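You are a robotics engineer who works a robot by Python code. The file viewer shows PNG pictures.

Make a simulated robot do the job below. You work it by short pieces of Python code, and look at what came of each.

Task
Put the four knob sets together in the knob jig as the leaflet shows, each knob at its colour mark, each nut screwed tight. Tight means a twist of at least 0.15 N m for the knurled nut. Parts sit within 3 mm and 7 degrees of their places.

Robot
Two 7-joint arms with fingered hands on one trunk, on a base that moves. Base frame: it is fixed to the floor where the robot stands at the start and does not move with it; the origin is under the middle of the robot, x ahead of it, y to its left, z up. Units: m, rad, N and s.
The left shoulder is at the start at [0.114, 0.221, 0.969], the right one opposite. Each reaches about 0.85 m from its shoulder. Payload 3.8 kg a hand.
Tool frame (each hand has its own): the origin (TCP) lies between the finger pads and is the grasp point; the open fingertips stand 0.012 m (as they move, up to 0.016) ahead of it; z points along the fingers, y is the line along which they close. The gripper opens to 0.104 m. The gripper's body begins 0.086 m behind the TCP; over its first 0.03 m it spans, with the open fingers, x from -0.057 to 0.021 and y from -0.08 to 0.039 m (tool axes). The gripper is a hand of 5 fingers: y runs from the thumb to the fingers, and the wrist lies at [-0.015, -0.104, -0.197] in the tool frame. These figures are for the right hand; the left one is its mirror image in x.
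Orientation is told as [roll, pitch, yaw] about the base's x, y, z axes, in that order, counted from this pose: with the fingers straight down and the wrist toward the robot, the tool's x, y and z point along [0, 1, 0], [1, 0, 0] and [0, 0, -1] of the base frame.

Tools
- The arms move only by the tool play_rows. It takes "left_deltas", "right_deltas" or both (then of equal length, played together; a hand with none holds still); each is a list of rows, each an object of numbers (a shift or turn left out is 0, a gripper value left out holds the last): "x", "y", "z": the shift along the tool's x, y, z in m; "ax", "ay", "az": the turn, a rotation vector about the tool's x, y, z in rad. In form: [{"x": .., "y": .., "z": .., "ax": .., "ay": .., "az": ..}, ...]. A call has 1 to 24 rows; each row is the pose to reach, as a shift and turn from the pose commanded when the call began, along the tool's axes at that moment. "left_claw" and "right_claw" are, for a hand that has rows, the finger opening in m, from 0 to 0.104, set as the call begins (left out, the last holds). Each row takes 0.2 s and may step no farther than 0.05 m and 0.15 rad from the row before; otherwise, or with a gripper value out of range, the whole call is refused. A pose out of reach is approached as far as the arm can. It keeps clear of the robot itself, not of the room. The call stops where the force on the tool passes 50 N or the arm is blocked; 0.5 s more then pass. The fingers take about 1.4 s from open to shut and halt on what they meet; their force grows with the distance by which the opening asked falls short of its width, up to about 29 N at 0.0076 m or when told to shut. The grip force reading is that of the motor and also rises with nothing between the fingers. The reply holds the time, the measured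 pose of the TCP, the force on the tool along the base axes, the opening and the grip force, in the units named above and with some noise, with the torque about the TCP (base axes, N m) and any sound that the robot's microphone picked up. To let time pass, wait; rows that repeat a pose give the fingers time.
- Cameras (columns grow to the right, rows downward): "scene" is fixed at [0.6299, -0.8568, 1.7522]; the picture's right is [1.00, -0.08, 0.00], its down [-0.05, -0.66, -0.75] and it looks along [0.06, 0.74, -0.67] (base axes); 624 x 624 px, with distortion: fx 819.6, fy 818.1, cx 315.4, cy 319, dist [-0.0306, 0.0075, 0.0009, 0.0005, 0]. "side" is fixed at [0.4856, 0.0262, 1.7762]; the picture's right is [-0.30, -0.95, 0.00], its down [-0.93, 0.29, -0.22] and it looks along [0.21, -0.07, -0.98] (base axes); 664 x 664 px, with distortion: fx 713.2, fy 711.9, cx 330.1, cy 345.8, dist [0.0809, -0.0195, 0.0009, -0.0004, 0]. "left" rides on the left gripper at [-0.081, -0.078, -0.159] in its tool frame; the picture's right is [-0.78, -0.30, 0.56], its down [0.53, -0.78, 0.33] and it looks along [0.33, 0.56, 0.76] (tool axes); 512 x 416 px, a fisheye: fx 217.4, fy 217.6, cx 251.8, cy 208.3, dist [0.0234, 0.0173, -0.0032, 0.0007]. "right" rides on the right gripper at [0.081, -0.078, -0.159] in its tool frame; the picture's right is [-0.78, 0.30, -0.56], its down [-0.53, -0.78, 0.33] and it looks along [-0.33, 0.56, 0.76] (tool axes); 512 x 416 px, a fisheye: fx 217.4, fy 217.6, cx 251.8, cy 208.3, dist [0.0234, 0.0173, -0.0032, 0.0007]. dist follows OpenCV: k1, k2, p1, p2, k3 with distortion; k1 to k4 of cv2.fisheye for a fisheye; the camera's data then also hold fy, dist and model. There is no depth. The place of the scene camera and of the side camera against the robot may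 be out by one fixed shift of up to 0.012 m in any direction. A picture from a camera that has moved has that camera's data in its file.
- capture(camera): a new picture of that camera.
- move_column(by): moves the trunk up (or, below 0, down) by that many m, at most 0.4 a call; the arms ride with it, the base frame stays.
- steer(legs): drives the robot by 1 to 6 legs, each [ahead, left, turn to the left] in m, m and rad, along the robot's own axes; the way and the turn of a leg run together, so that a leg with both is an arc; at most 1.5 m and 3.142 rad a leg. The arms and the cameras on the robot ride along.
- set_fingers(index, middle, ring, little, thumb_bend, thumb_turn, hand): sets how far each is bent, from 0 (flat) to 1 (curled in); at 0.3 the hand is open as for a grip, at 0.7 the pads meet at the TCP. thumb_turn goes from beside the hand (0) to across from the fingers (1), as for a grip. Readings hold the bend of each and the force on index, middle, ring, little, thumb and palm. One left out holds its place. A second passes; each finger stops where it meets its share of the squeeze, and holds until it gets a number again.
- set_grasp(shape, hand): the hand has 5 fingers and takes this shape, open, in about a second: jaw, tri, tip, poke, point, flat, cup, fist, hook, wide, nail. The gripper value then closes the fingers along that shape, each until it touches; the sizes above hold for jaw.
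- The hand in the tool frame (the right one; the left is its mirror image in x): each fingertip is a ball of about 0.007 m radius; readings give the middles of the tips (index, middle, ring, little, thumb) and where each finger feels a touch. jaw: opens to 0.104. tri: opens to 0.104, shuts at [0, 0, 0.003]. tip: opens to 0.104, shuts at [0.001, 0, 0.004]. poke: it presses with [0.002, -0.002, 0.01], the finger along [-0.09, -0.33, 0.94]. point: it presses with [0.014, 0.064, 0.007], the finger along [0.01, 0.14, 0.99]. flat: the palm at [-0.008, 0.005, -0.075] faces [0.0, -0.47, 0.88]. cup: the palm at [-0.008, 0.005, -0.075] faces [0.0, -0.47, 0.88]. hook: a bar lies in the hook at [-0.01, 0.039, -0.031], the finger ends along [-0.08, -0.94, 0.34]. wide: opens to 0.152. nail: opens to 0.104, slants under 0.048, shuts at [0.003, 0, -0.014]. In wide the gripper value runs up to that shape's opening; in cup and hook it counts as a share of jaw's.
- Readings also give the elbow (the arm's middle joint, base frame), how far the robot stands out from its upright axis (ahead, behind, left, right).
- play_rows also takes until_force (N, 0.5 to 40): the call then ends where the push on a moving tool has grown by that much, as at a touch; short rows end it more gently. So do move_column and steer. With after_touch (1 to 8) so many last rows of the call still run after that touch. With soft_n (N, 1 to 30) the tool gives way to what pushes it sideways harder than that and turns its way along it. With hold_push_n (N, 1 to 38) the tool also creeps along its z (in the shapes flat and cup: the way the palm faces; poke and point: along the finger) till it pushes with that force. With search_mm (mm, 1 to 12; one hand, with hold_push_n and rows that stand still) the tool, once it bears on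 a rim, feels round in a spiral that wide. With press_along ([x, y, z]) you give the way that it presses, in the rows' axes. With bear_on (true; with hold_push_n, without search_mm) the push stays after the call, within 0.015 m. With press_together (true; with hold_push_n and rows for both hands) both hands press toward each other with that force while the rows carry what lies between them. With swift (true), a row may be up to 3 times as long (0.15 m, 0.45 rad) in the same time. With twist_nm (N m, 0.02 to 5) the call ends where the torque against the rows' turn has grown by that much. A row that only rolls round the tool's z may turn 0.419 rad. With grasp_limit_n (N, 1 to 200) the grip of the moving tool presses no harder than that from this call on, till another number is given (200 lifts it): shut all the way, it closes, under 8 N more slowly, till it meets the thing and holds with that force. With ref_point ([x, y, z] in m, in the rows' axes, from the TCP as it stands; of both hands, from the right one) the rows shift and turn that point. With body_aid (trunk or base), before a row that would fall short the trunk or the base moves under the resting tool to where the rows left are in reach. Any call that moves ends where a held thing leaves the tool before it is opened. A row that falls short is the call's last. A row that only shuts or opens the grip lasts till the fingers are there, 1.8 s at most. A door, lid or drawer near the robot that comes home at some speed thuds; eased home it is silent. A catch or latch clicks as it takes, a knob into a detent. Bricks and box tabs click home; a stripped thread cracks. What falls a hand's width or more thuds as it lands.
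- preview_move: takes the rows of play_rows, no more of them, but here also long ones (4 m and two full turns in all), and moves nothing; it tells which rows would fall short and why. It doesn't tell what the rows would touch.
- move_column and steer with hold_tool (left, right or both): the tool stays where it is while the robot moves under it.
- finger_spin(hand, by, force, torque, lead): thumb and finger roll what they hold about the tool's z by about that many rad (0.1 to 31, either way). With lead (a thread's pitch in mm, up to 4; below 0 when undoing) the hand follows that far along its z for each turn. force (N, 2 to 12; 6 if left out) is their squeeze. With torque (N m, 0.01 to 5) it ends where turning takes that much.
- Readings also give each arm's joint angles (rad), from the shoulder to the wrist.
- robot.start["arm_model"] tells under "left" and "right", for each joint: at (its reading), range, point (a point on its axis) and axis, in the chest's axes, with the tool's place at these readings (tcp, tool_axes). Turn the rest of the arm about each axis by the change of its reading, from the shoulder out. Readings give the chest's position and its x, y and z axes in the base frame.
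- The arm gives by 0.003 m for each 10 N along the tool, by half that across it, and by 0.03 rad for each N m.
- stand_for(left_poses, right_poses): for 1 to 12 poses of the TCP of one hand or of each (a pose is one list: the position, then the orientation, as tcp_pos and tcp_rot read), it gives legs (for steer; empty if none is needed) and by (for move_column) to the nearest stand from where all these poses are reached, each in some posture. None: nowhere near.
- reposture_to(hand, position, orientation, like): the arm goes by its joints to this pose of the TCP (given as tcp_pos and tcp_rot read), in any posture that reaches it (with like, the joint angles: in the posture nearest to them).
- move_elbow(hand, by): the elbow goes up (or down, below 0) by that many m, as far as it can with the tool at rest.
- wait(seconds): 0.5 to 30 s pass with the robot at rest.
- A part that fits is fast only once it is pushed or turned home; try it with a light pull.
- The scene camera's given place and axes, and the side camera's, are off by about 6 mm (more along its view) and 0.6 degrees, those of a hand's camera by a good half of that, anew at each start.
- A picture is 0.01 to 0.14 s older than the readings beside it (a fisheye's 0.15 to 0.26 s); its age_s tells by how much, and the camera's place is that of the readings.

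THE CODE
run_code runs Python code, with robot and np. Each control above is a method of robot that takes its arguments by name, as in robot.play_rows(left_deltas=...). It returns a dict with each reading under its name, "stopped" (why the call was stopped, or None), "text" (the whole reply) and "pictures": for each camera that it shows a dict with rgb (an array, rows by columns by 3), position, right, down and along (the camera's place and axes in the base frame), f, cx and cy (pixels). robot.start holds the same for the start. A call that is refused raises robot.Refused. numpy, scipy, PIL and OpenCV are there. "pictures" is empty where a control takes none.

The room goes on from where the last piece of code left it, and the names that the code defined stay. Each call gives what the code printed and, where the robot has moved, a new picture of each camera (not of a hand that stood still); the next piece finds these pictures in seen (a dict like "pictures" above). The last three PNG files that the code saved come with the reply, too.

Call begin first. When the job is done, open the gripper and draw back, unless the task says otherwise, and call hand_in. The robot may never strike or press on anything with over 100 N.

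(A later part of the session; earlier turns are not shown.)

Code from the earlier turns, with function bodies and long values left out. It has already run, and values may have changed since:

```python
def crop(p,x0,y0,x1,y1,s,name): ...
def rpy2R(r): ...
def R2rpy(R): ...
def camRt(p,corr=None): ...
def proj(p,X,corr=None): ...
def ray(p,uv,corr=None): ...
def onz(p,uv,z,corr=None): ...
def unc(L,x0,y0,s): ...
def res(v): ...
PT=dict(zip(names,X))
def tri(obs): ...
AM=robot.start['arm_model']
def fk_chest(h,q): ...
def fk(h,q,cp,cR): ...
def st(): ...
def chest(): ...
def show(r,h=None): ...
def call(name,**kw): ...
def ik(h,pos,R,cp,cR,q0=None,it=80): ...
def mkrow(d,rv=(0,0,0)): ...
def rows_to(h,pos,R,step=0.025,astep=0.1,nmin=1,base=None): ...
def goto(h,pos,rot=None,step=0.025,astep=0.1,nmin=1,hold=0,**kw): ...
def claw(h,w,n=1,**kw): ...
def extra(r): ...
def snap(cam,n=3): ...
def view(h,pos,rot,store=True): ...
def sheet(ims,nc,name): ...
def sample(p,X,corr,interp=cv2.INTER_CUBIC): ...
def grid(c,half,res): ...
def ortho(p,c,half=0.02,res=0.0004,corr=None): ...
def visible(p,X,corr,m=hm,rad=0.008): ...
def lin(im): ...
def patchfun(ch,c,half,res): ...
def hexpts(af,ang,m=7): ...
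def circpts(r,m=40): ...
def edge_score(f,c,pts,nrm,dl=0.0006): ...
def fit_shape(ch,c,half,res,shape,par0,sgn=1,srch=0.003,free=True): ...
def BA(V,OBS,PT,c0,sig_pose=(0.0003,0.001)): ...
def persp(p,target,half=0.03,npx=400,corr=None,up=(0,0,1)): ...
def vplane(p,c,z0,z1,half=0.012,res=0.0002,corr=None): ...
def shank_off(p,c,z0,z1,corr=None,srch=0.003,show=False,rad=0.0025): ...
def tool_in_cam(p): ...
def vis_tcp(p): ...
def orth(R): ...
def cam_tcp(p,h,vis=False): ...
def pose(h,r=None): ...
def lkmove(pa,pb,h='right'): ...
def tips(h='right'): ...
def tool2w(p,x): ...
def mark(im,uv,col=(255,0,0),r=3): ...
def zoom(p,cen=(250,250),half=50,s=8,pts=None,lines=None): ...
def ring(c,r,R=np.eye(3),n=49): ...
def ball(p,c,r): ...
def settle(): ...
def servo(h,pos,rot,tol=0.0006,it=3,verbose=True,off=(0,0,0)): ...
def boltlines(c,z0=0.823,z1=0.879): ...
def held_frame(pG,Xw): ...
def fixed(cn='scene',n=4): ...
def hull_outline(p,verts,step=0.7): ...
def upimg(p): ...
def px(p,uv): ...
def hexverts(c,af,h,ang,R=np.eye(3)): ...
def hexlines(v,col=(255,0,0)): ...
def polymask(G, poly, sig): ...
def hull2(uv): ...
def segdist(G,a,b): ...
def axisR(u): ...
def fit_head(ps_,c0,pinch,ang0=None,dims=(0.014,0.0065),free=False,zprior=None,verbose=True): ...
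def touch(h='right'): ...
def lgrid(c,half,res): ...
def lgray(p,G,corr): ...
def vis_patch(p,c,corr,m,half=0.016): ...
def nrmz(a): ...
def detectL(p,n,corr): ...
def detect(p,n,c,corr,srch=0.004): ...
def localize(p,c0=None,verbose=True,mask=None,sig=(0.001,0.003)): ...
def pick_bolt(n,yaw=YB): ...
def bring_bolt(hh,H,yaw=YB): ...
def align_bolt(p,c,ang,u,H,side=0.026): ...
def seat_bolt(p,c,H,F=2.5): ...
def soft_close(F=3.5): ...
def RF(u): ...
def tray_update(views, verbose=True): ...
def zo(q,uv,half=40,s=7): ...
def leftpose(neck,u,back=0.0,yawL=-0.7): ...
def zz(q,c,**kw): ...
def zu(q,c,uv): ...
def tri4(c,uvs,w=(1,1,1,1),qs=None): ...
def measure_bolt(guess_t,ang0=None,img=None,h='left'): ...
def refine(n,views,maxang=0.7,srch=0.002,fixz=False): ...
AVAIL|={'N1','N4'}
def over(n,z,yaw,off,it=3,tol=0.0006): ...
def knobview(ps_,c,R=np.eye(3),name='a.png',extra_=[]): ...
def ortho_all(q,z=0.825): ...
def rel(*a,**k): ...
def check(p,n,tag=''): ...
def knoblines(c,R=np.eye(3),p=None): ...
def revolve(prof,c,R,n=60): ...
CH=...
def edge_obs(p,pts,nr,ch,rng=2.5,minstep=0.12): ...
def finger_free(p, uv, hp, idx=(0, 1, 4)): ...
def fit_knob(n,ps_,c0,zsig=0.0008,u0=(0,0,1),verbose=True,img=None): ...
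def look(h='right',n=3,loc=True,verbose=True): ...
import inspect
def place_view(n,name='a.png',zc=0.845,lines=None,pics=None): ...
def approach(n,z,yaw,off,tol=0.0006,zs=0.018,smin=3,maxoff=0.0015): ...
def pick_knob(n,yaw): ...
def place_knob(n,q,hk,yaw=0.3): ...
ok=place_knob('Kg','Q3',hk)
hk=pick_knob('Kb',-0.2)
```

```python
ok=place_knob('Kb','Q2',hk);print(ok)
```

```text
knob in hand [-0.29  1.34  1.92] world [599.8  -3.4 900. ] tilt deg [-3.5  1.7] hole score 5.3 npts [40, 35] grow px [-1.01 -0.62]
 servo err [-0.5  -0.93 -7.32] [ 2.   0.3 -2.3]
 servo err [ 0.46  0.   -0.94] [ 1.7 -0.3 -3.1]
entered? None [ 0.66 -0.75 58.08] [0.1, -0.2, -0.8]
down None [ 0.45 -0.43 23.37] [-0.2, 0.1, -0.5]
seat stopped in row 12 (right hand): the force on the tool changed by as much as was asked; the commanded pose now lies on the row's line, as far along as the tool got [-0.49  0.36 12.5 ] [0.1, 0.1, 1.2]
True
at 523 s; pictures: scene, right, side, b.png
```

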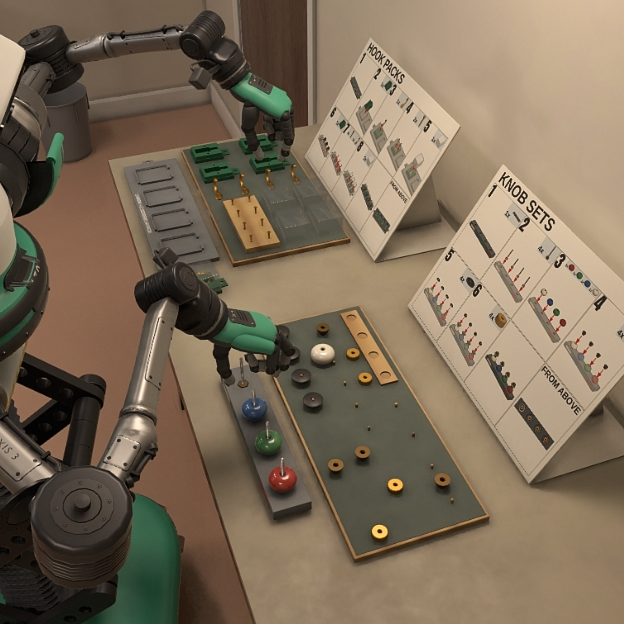

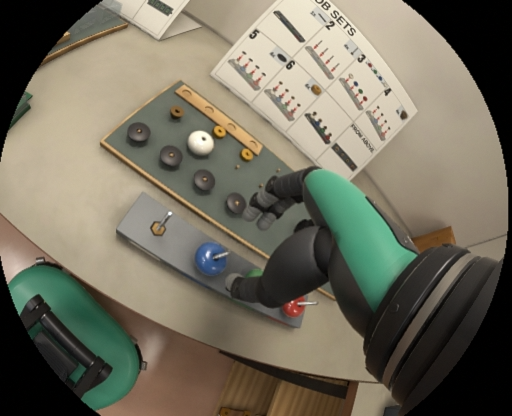

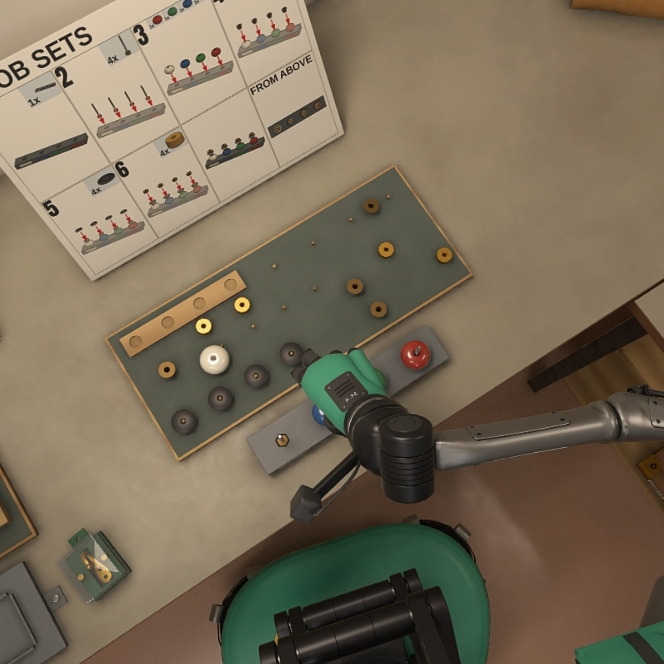

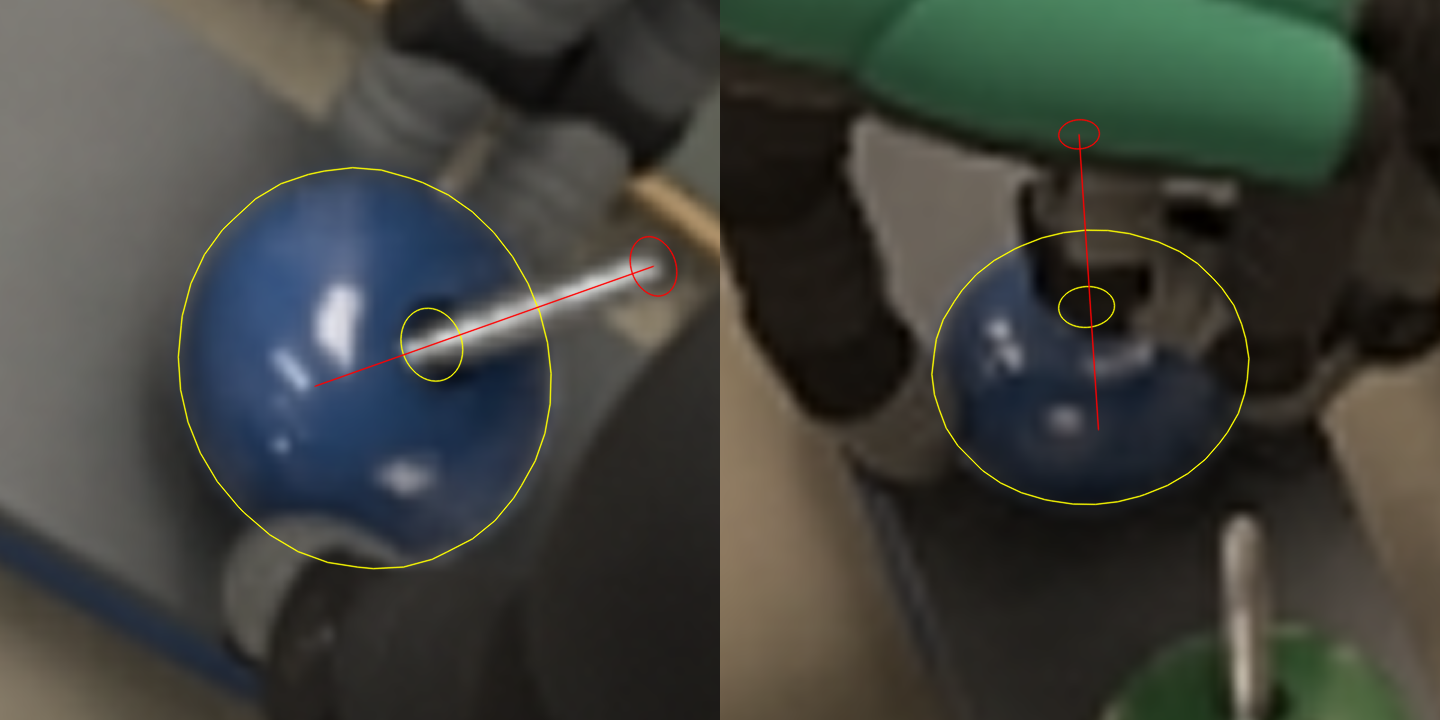

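```python
def clear(n,yaw,half,others,tipsxy=None):
    R=rpy2R([0,0,yaw])[:2,:2]
    T=np.array(tipsxy if tipsxy is not None else [[0.0092,half],[-0.0096,half],[0,-half-.001]])@R.T+PT[n][:2]
    rad={'K':.02,'S':.011,'N':.011,'D':.016,'P':.002}
    return min((np.linalg.norm(t-PT[o][:2])-rad[o[0]]-0.008,o,i) for i,t in enumerate(T) for o in others if o!=n)
PT['P6']=PT['P0']+(PT['P0']-PT['P1']);PT['P7']=PT['P3']+(PT['P3']-PT['P4'])
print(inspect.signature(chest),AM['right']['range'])
cp,cR=chest()
for yw in [0.3,0.45,0.55,0.65,0.75]:
    q,err,m,j,el=ik('right',np.r_[PT['Kw'][:2],0.828],rpy2R([0,0,yw]),cp,cR)
    print(yw,clear('Kw',yw,0.031,list(AVAIL)+['P6']),np.round(q,2),round(err,4),round(m,2),j)
show(st(),'right')
```

```text
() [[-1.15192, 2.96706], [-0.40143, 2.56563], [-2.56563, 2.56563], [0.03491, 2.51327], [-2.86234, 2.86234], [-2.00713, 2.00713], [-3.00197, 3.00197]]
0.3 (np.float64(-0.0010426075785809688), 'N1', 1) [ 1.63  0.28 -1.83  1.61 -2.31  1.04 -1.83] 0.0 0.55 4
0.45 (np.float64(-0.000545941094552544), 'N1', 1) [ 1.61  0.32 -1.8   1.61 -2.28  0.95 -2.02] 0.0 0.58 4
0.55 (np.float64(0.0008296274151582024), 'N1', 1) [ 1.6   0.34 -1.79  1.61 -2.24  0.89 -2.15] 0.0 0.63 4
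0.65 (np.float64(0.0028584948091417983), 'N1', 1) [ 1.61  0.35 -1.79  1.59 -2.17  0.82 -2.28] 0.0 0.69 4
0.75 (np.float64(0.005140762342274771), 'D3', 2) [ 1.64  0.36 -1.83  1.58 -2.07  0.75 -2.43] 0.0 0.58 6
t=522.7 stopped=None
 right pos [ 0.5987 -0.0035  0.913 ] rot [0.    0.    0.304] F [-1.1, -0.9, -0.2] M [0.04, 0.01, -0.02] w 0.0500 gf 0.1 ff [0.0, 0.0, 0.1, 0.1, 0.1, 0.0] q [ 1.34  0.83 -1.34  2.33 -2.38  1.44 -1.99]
at 523 s; pictures: none, as the robot has not moved
```

```python
claw('right',0.047,n=2)
goto('right',np.r_[PT['Kw'][:2],0.915],[0,0,0.68],step=0.03);show(st(),'right');print(tips())
hk=pick_knob('Kw',0.68);print(hk)
```

```text
t=525.1 stopped=None
 right pos [0.7151 0.1183 0.9182] rot [0.    0.004 0.684] F [-0.6, 0.5, 0.2] M [-0.02, 0.03, 0.01] w 0.0477 gf 0.0 ff [0.0, 0.0, 0.0, 0.1, 0.1, 0.1] q [ 1.45  0.38 -1.35  1.65 -2.15  1.15 -2.55]
[[ 0.0088  0.0308  0.0039]
 [-0.0089  0.0309  0.0035]
 [-0.0245 -0.0069 -0.0549]
 [-0.0356 -0.0077 -0.0618]
 [-0.0002 -0.0317  0.0028]]
  above Kw seen off [-0.2  -0.17] [2.9] score 6.3
  near Kw seen off [-0.35  0.09] [3.2] score 5.5
 servo err [ 0.57  0.17 -0.1 ] [ 0.3 -0.5 -1.9]
  at Kw seen off [-0.43 -0.14] [2.9] score 5.6
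t=532.3 stopped=None
 right pos [0.7114 0.1199 0.83  ] rot [0.    0.002 0.681] F [-0.7, 0.5, 0.8] M [0.0, 0.0, 0.02] w 0.0323 gf 6.6 ff [2.6, 2.4, 0.0, 0.0, 5.2, 0.0] q [ 1.33  0.37 -1.45  1.59 -2.29  1.   -2.52]
right_touch: [[0.0056, 0.0179, 0.0045], [-0.0066, 0.0186, 0.0043], -, -, [-0.0001, -0.0181, 0.0035]]
t=535.7 stopped=None
 right pos [0.71   0.1209 0.9146] rot [-0.001  0.002  0.683] F [0.5, 1.2, -0.8] M [0.05, -0.03, 0.02] w 0.0329 gf 6.2 ff [2.7, 2.5, 0.0, 0.0, 5.0, 0.0] q [ 1.44  0.37 -1.36  1.66 -2.17  1.16 -2.53]
  knob in hand [-2.12  0.9   2.77] world [710.4 119.6 910.5] tilt deg [-3.1  2.4] hole score 6.3 npts [27, 16] grow px [-0.21  0.73]
[-0.0021  0.0009  0.0028]
at 536 s; pictures: scene, right, side, a.png
```

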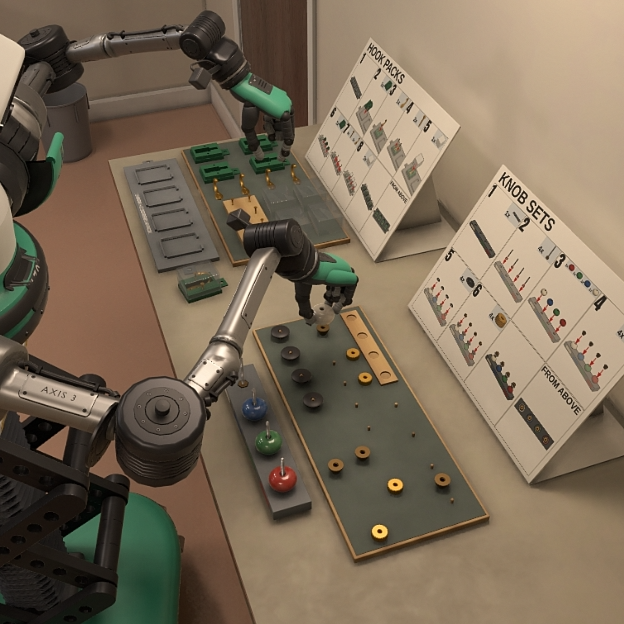

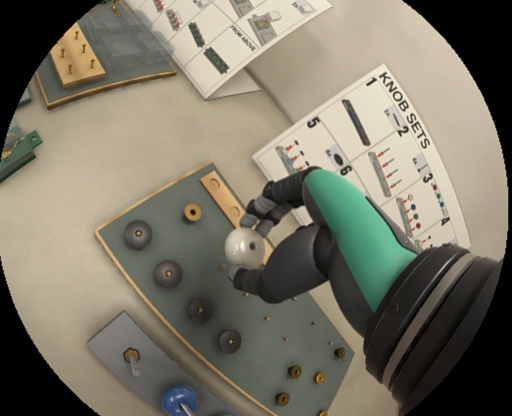

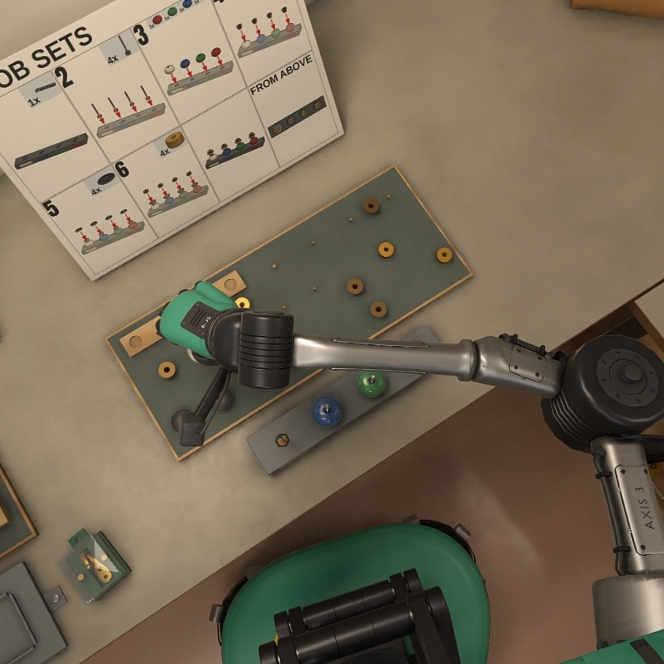

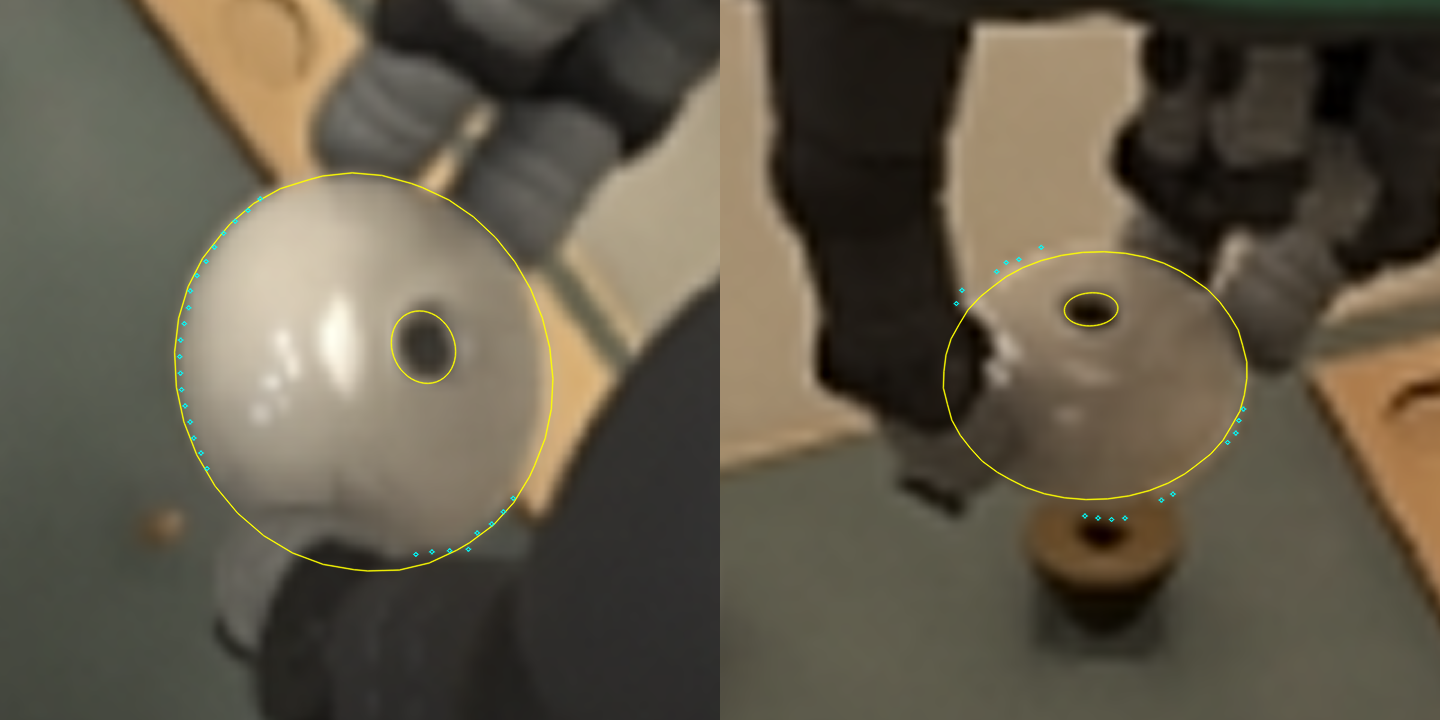

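```python
ok=place_knob('Kw','Q1',hk,yaw=0.35);print(ok)
```

```text
knob in hand [-3.21  2.    5.22] world [582.4  62.7 896.5] tilt deg [-1.2  2.2] hole score 5.9 npts [26, 4] grow px [ 0.11 -0.44]
ABORT in hand changed
None
at 540 s; pictures: scene, right, side
```

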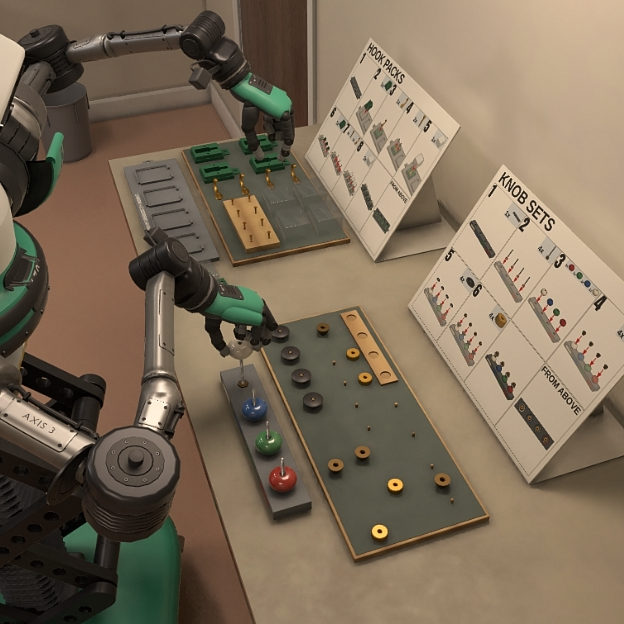

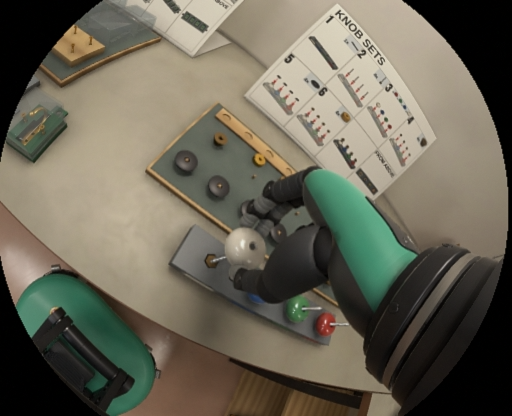

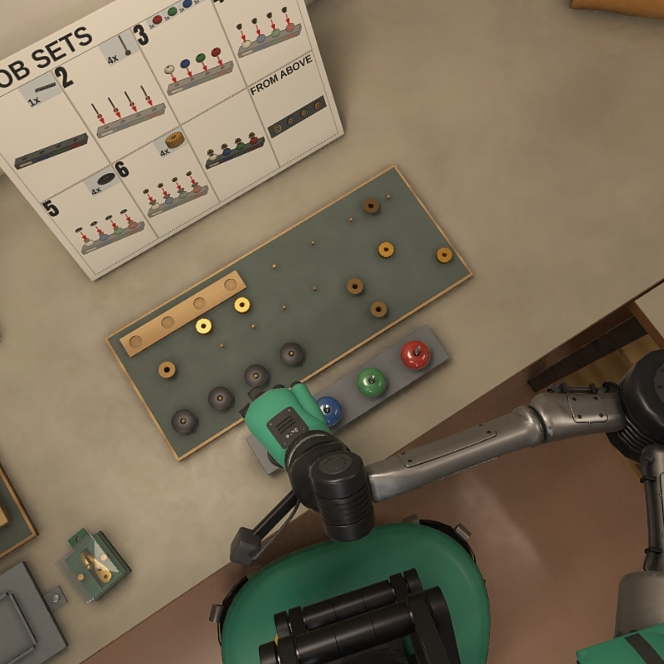

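```python
p=look(verbose=False);ps=fixed('scene')
c=tool2w(p,hk);top=c+[0,0,0.011]
o=[]
for q in (p,ps):
    X_,par,s=detect(q,'K',top,q['corr'],0.003);print(np.round((X_-top)*1e3,2),par,s);o.append((q,proj(q,X_,q['corr']),q['corr']))
T=tri(o);print('top in hand',np.round(held_frame(p,T)*1e3,2))
knobview([p,ps],c,name='b.png',extra_=boltlines(PT['Q1'],z1=0.877));print(tips(),touch())
```

```text
[-0.44  0.57  0.  ] [2.9951] 5.848959445953369
[-0.22 -1.95  0.  ] [2.9245] 5.440058708190918
top in hand [-2.13  0.93 -6.79]
[[ 0.009   0.023   0.0039]
 [-0.009   0.0232  0.0035]
 [-0.0253 -0.0048 -0.0664]
 [-0.0369 -0.0052 -0.0706]
 [ 0.0001 -0.0237  0.0023]] right_touch: [[0.0066, 0.018, 0.0039], [-0.0065, 0.0172, 0.0042], -, -, [-0.0002, -0.0184, 0.0031]]
at 540 s; pictures: b.png
```

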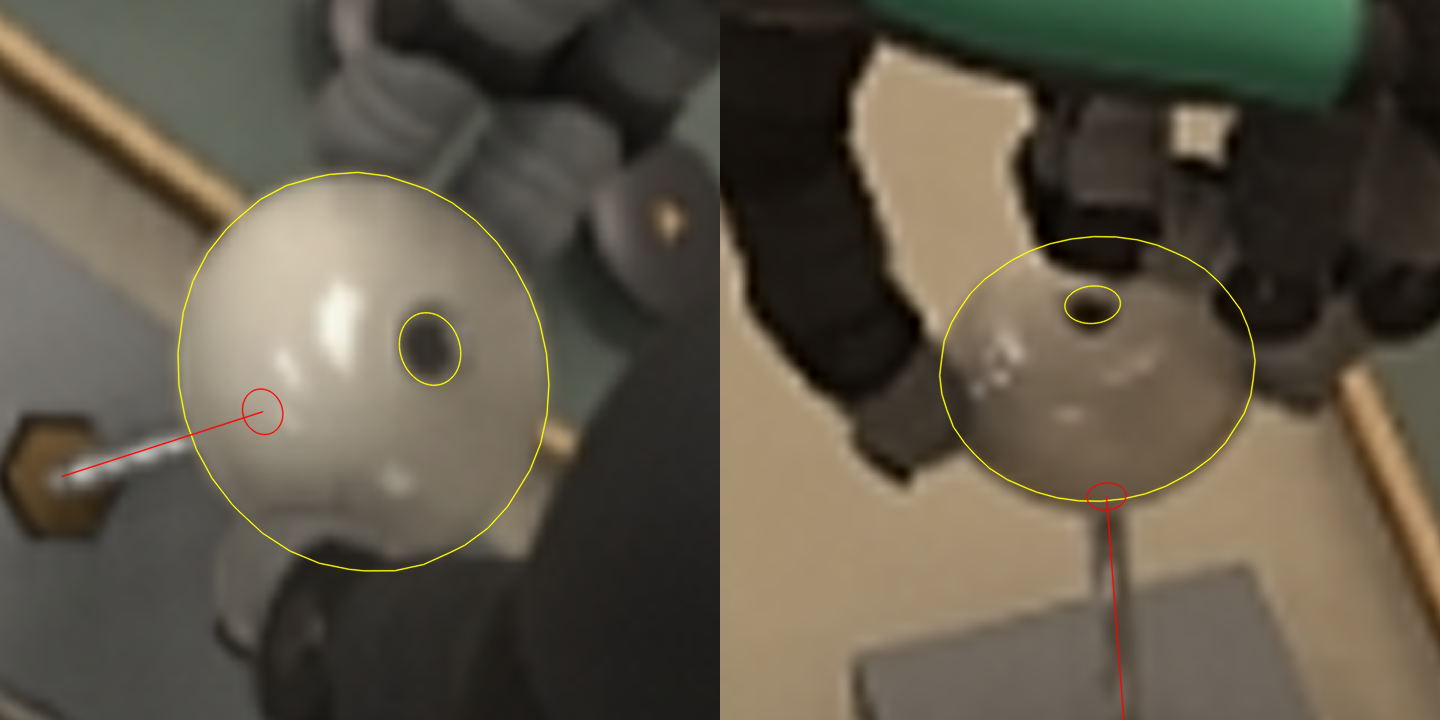

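```python
def lower_knob(q,hk,yaw):
    p=servo('right',np.r_[PT[q][:2],0.8925],[0,0,yaw],off=hk,tol=0.0005,it=3)
    r=rel('right',[0,0,-0.012],n=12,until_force=2.5)
    p=look(verbose=False);e=PT[q]-tool2w(p,hk);print('entered?',r['stopped'],np.round(-e*1e3,2),r['right_force'])
    if r['stopped']: return None
    r=rel('right',[e[0]*.7,e[1]*.7,e[2]+0.022],n=18,until_force=2.5)
    p=look(verbose=False);e=PT[q]-tool2w(p,hk);print('down',r['stopped'],np.round(-e*1e3,2),r['right_force'])
    if r['stopped']: return None
    r=rel('right',[e[0]*.7,e[1]*.7,-0.014],n=14,until_force=2.5)
    p=look(verbose=False);e=PT[q]-tool2w(p,hk);print('seat',r['stopped'],np.round(-e*1e3,2),r['right_force'])
    knobview([p,fixed('scene')],tool2w(p,hk),name='b.png',extra_=boltlines(PT[q],z1=0.877))
    if not r['stopped'] or abs(-e[2]-0.0125)>0.002: return None
    r=claw('right',0.050,n=3)
    r=rel('right',[0,0,0.02],n=5,until_force=4)
    if r['stopped']: print('ABORT on rise');return None
    r=rel('right',[0,0,0.055],n=6)
    return True
ok=lower_knob('Q1',np.array([-0.0020,0.0009,0.003]),0.35);print(ok)
```

```text
servo err [-0.09 -0.74 -6.28] [-1.7 -1.6  3.5]
 servo err [-0.07  0.51  0.25] [-1.8 -2.1  3.1]
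 servo err [-0.11  0.4   0.12] [-1.8 -1.9  3. ]
entered? None [ 1.29 -0.02 58.67] [0.2, -0.4, -0.6]
down None [-0.08  0.58 21.12] [-0.2, -0.3, -0.8]
seat stopped in row 11 (right hand): the force on the tool changed by as much as was asked; the commanded pose now lies on the row's line, as far along as the tool got [-0.25  0.2  12.98] [-0.7, 0.8, 1.1]
True
at 556 s; pictures: scene, right, side, b.png
```

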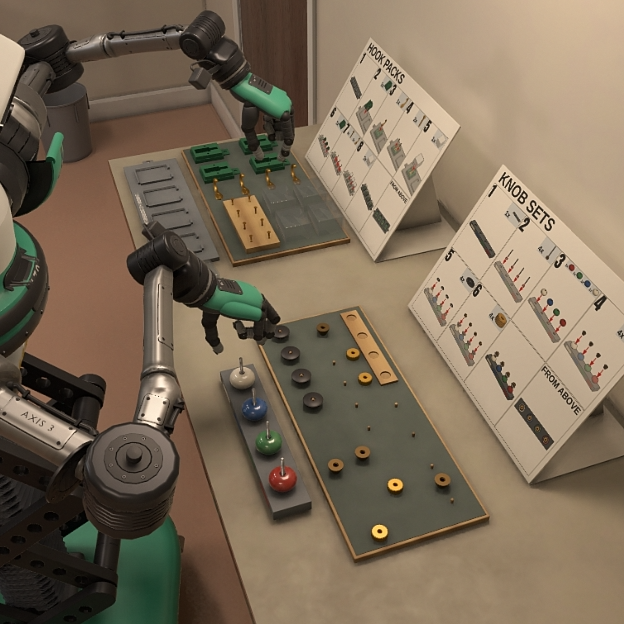

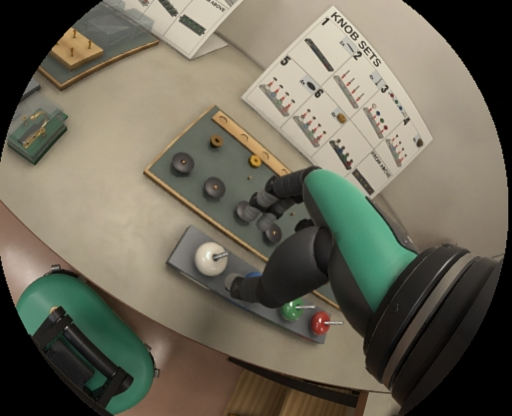

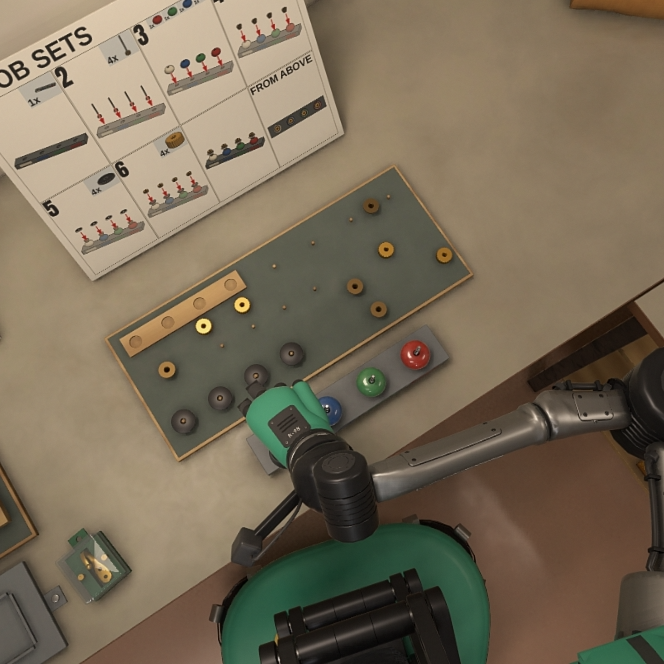

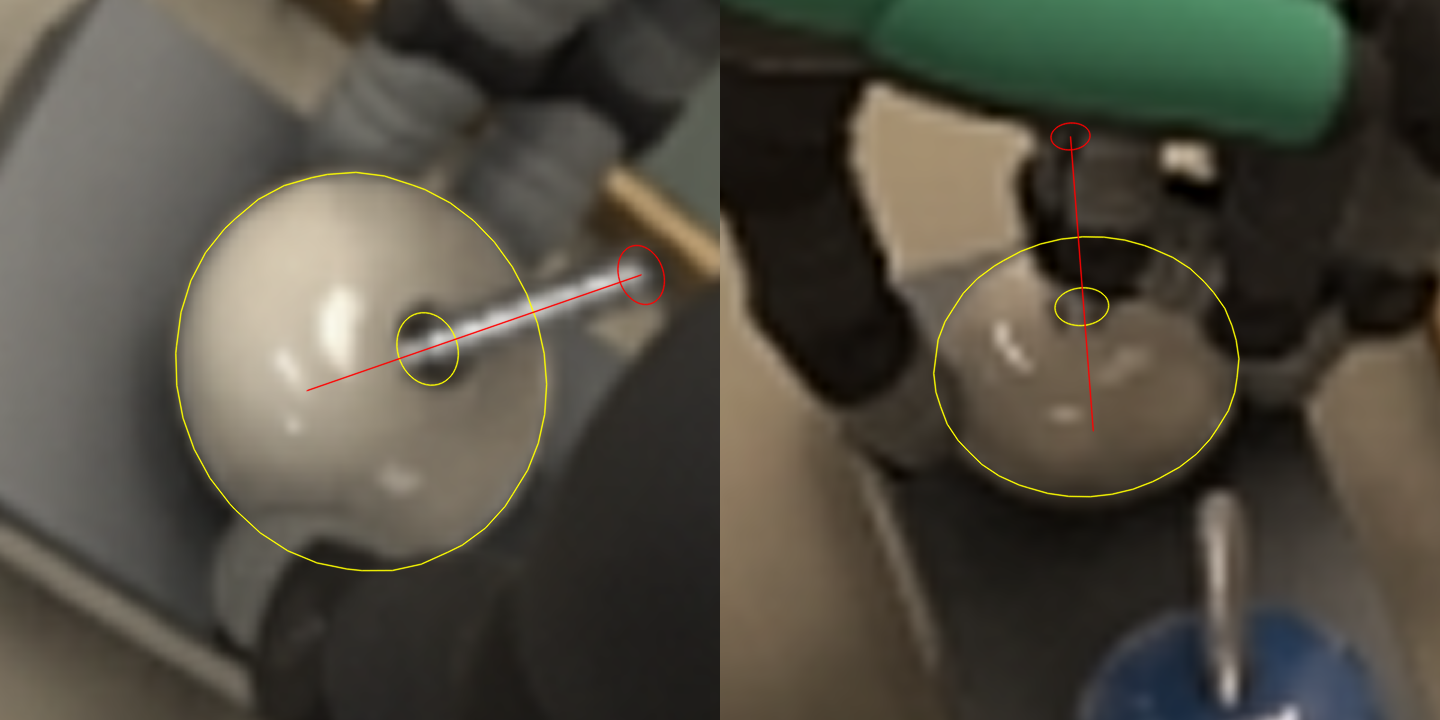

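```python
claw('right',0.032,n=2)
VS=[]
for pos,yw in [((0.74,-0.12,0.885),0.1),((0.76,-0.19,0.865),-0.1),((0.84,-0.20,0.865),0.1),((0.80,-0.27,0.865),0.2)]:
    goto('right',np.r_[pos[:2],max(0.915 if not VS else 0.87,pos[2])],[0,0,yw],step=0.03)
    goto('right',pos,[0,0,yw],step=0.03);settle();VS.append(look(verbose=False))
goto('right',(0.80,-0.33,0.93),[0,0,0.1],step=0.03);settle();VS.append(look(verbose=False))
ps=fixed('scene');pd=fixed('side')
NEW={}
for n in ['S2','S3','S4','N3','N4']:
    NEW[n]=refine(n,VS+[ps,pd],maxang=0.9,srch=0.003)
    print('  ',np.round(NEW[n],4))
sheet([zoom(q,proj(q,PT[n],q['corr']),24,8,lines=[(ring(NEW[n],.011),(255,255,0))]) for n in ['S2','S3','S4'] for q in VS[:3]+[ps]],4,'a.png')
```

```text
S2 6 mean [0.11 0.14 0.  ] sd [0.2  0.21] tri [-0.04  0.02  0.63] [11.02]
   [ 0.7533 -0.0931  0.8264]
S3 6 mean [ 0.04 -0.04 -0.  ] sd [0.16 0.1 ] tri [ 0.03 -0.05  0.11] [11.02]
   [ 0.7123 -0.1139  0.8264]
S4 5 mean [0.74 0.53 0.  ] sd [0.29 0.61] tri [-0.31  0.43  1.74] [10.79]
   [ 0.8598 -0.1507  0.8258]
N3 5 mean [0.2 0.1 0. ] sd [0.21 0.1 ] tri [0.09 0.07 0.32] [10.63]
   [ 0.7931 -0.1516  0.8216]
N4 4 mean [-0.42  0.24  0.  ] sd [0.32 0.57] tri [-0.89  0.67  2.54] [10.8]
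   [ 0.7613 -0.2271  0.8209]
at 569 s; pictures: scene, right, side, a.png
```

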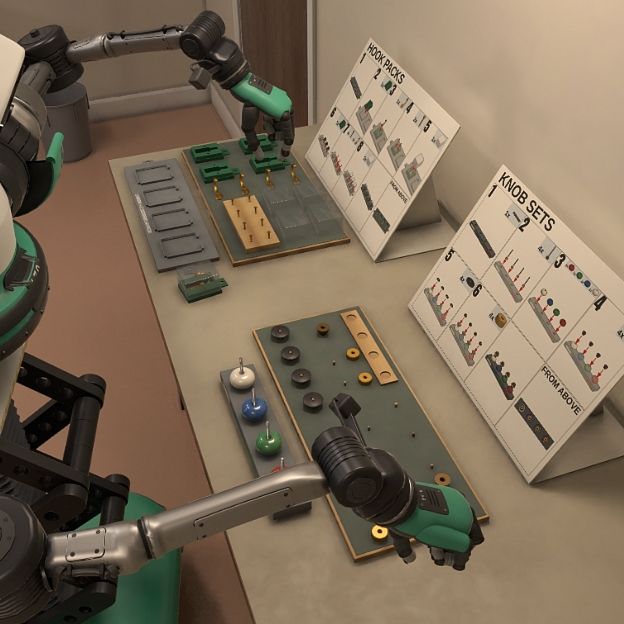

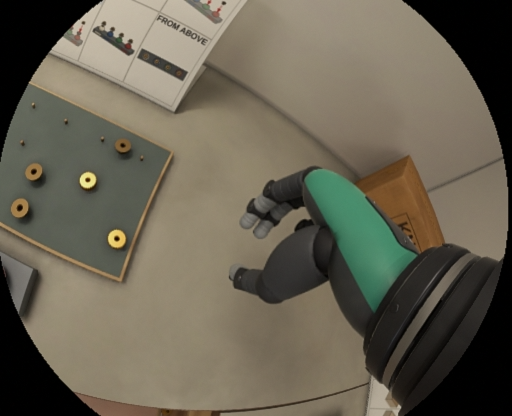

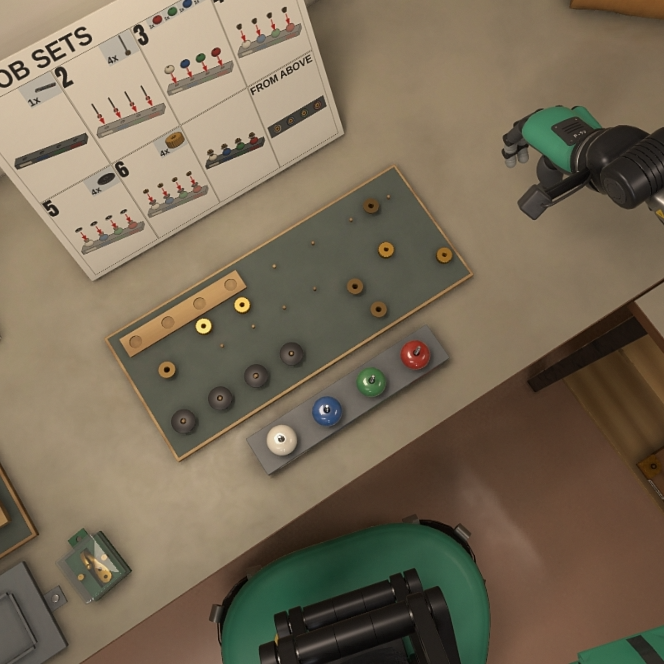

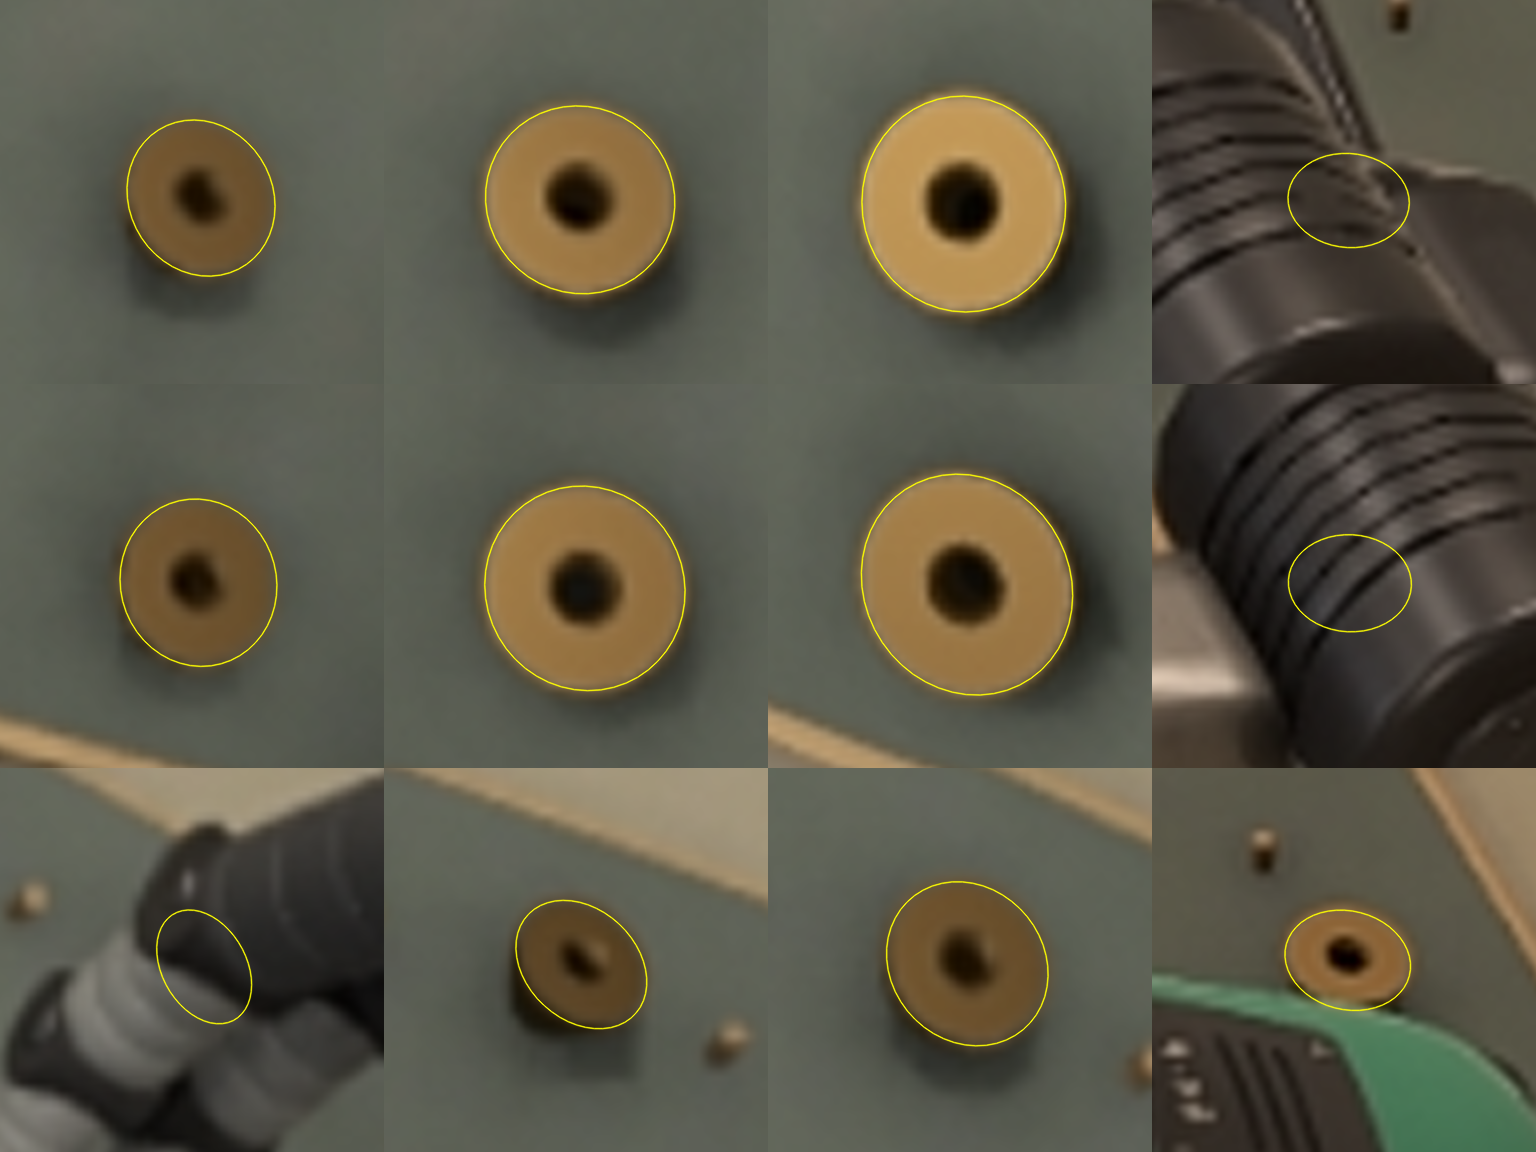

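```python
PT['S4']=np.array([0.8597,-0.1507,0.8262]);PT['N4']=np.array([0.7610,-0.2269,0.8218]);PT['N3']=np.array([0.7931,-0.1516,0.8218]);PT['S2']=np.array([0.7533,-0.0931,0.8263]);PT['S3']=np.array([0.7123,-0.1139,0.8263])
def collarlines(top,R=np.eye(3)): return [(ring(top,.011,R),(255,255,0)),(ring(top,.004,R),(255,255,0)),(ring(top-R[:,2]*.014,.006,R),(0,255,255))]
def partview(pics,c,lines,name='a.png',h=(24,20)):
    sheet([zoom(q,proj(q,c,q['corr']),*((h[0],360//h[0]) if q['cam'] in('right','left') else (h[1],360//h[1])),lines=lines) for q in pics],len(pics),name)
goto('right',np.r_[PT['S2'][:2],0.90],[0,0,-0.2],step=0.03)
PS=np.array([-0.0015,0.0016,0])
p=approach('S2',0.827,-0.2,PS);print(tips())
partview([p,fixed('scene')],PT['S2'],collarlines(PT['S2']),'b.png')
if p is not None:
    pG=p
    r=claw('right',0.0,n=3,grasp_limit_n=5);show(r,'right');print(touch(),tips())
    p=look(verbose=False);check(p,'S2','gripped')
    r=rel('right',[0,0,0.016],n=4);r=rel('right',[0,0,0.06],n=6);settle()
    show(st(),'right')
    p=look(verbose=False);ps=fixed('scene')
    hs=held_frame(pG,PT['S2']);print(hs)
    partview([p,ps],tool2w(p,hs),collarlines(tool2w(p,hs)))
```

```text
above S2 seen off [0.17 0.14] [10.7] score 2.9
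ABORT
[[ 0.0083  0.0224  0.004 ]
 [-0.0095  0.023   0.0044]
 [-0.025  -0.007  -0.0545]
 [-0.0364 -0.0087 -0.0615]
 [ 0.0003 -0.0242  0.0026]]
Traceback (most recent call last):
  File "code95", line 8, in <module>
    partview([p,fixed('scene')],PT['S2'],collarlines(PT['S2']),'b.png')
    ~~~~~~~~^^^^^^^^^^^^^^^^^^^^^^^^^^^^^^^^^^^^^^^^^^^^^^^^^^^^^^^^^^^
  File "code95", line 4, in partview
    sheet([zoom(q,proj(q,c,q['corr']),*((h[0],360//h[0]) if q['cam'] in('right','left') else (h[1],360//h[1])),lines=lines) for q in pics],len(pics),name)
                           ~^^^^^^^^
TypeError: 'NoneType' object is not subscriptable
at 573 s; pictures: scene, right, side
```

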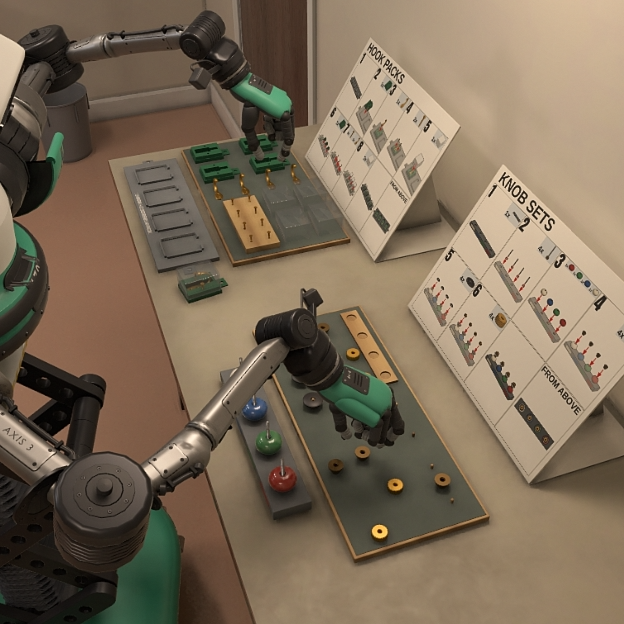

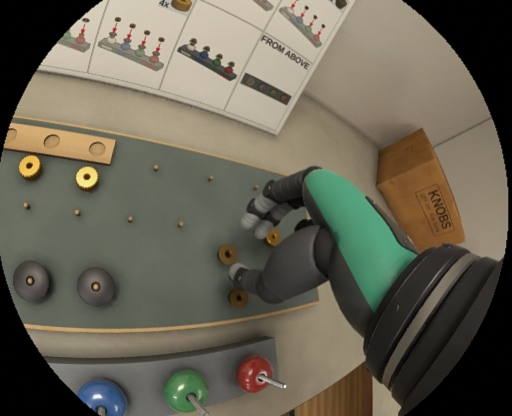

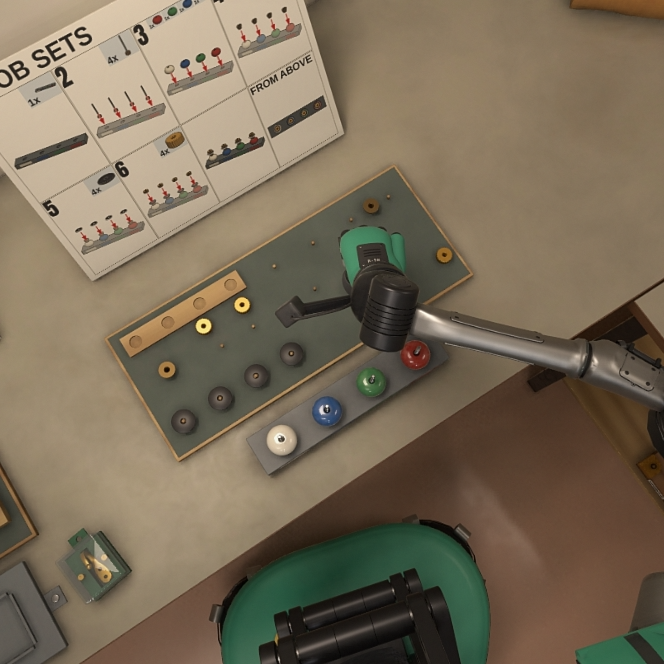

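```python
p=approach('S2',0.827,-0.2,PS,smin=2);print(tips())
if p is not None:
    partview([p,fixed('scene')],PT['S2'],collarlines(PT['S2']),'b.png')
    pG=p
    r=claw('right',0.0,n=3,grasp_limit_n=5);show(r,'right');print(touch(),tips())
    p=look(verbose=False);check(p,'S2','gripped')
    r=rel('right',[0,0,0.016],n=4);r=rel('right',[0,0,0.06],n=6);settle()
    show(st(),'right')
    p=look(verbose=False);ps=fixed('scene')
    hs=held_frame(pG,PT['S2']);print(hs)
    partview([p,ps],tool2w(p,hs),collarlines(tool2w(p,hs)))
```

```text
above S2 seen off [0.32 0.43] [10.5] score 2.8
  near S2 seen off [0.21 0.3 ] [10.7] score 2.9
 servo err [-0.13  0.32 -0.68] [0.9 2.2 1.1]
  at S2 seen off [ 0.3  -0.14] [11.] score 3.3
[[ 0.0083  0.0224  0.004 ]
 [-0.0095  0.023   0.0044]
 [-0.025  -0.007  -0.0545]
 [-0.0364 -0.0087 -0.0615]
 [ 0.0003 -0.0242  0.0026]]
t=579.6 stopped=None
 right pos [ 0.7521 -0.0918  0.8293] rot [-0.001 -0.004 -0.203] F [-0.2, -1.0, 1.0] M [0.0, 0.02, 0.01] w 0.0155 gf 3.5 ff [1.1, 2.3, 0.0, 0.0, 3.4, 0.1] q [ 1.3   0.73 -1.41  1.76 -2.52  1.31 -1.82]
right_touch: [[0.0052, 0.0094, 0.0039], [-0.0045, 0.0089, 0.0047], -, -, [0.0001, -0.0108, 0.0026]] [[ 0.0093  0.014   0.0042]
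 [-0.0091  0.0117  0.0036]
 [-0.0246 -0.0059 -0.0605]
 [-0.0354 -0.0088 -0.0651]
 [ 0.0001 -0.0174  0.0035]]
  gripped S2 seen off [-0.99  0.27] [10.4] score 2.3
t=583.2 stopped=None
 right pos [ 0.7515 -0.0929  0.9044] rot [-0.002  0.006 -0.203] F [-0.2, -0.1, -1.5] M [0.0, -0.02, -0.04] w 0.0140 gf 5.1 ff [1.1, 3.4, 0.1, 0.0, 4.6, 0.1] q [ 1.41  0.75 -1.34  1.82 -2.39  1.43 -1.89]
[-0.0012  0.0014  0.0014]
at 583 s; pictures: scene, right, side, b.png, a.png
```

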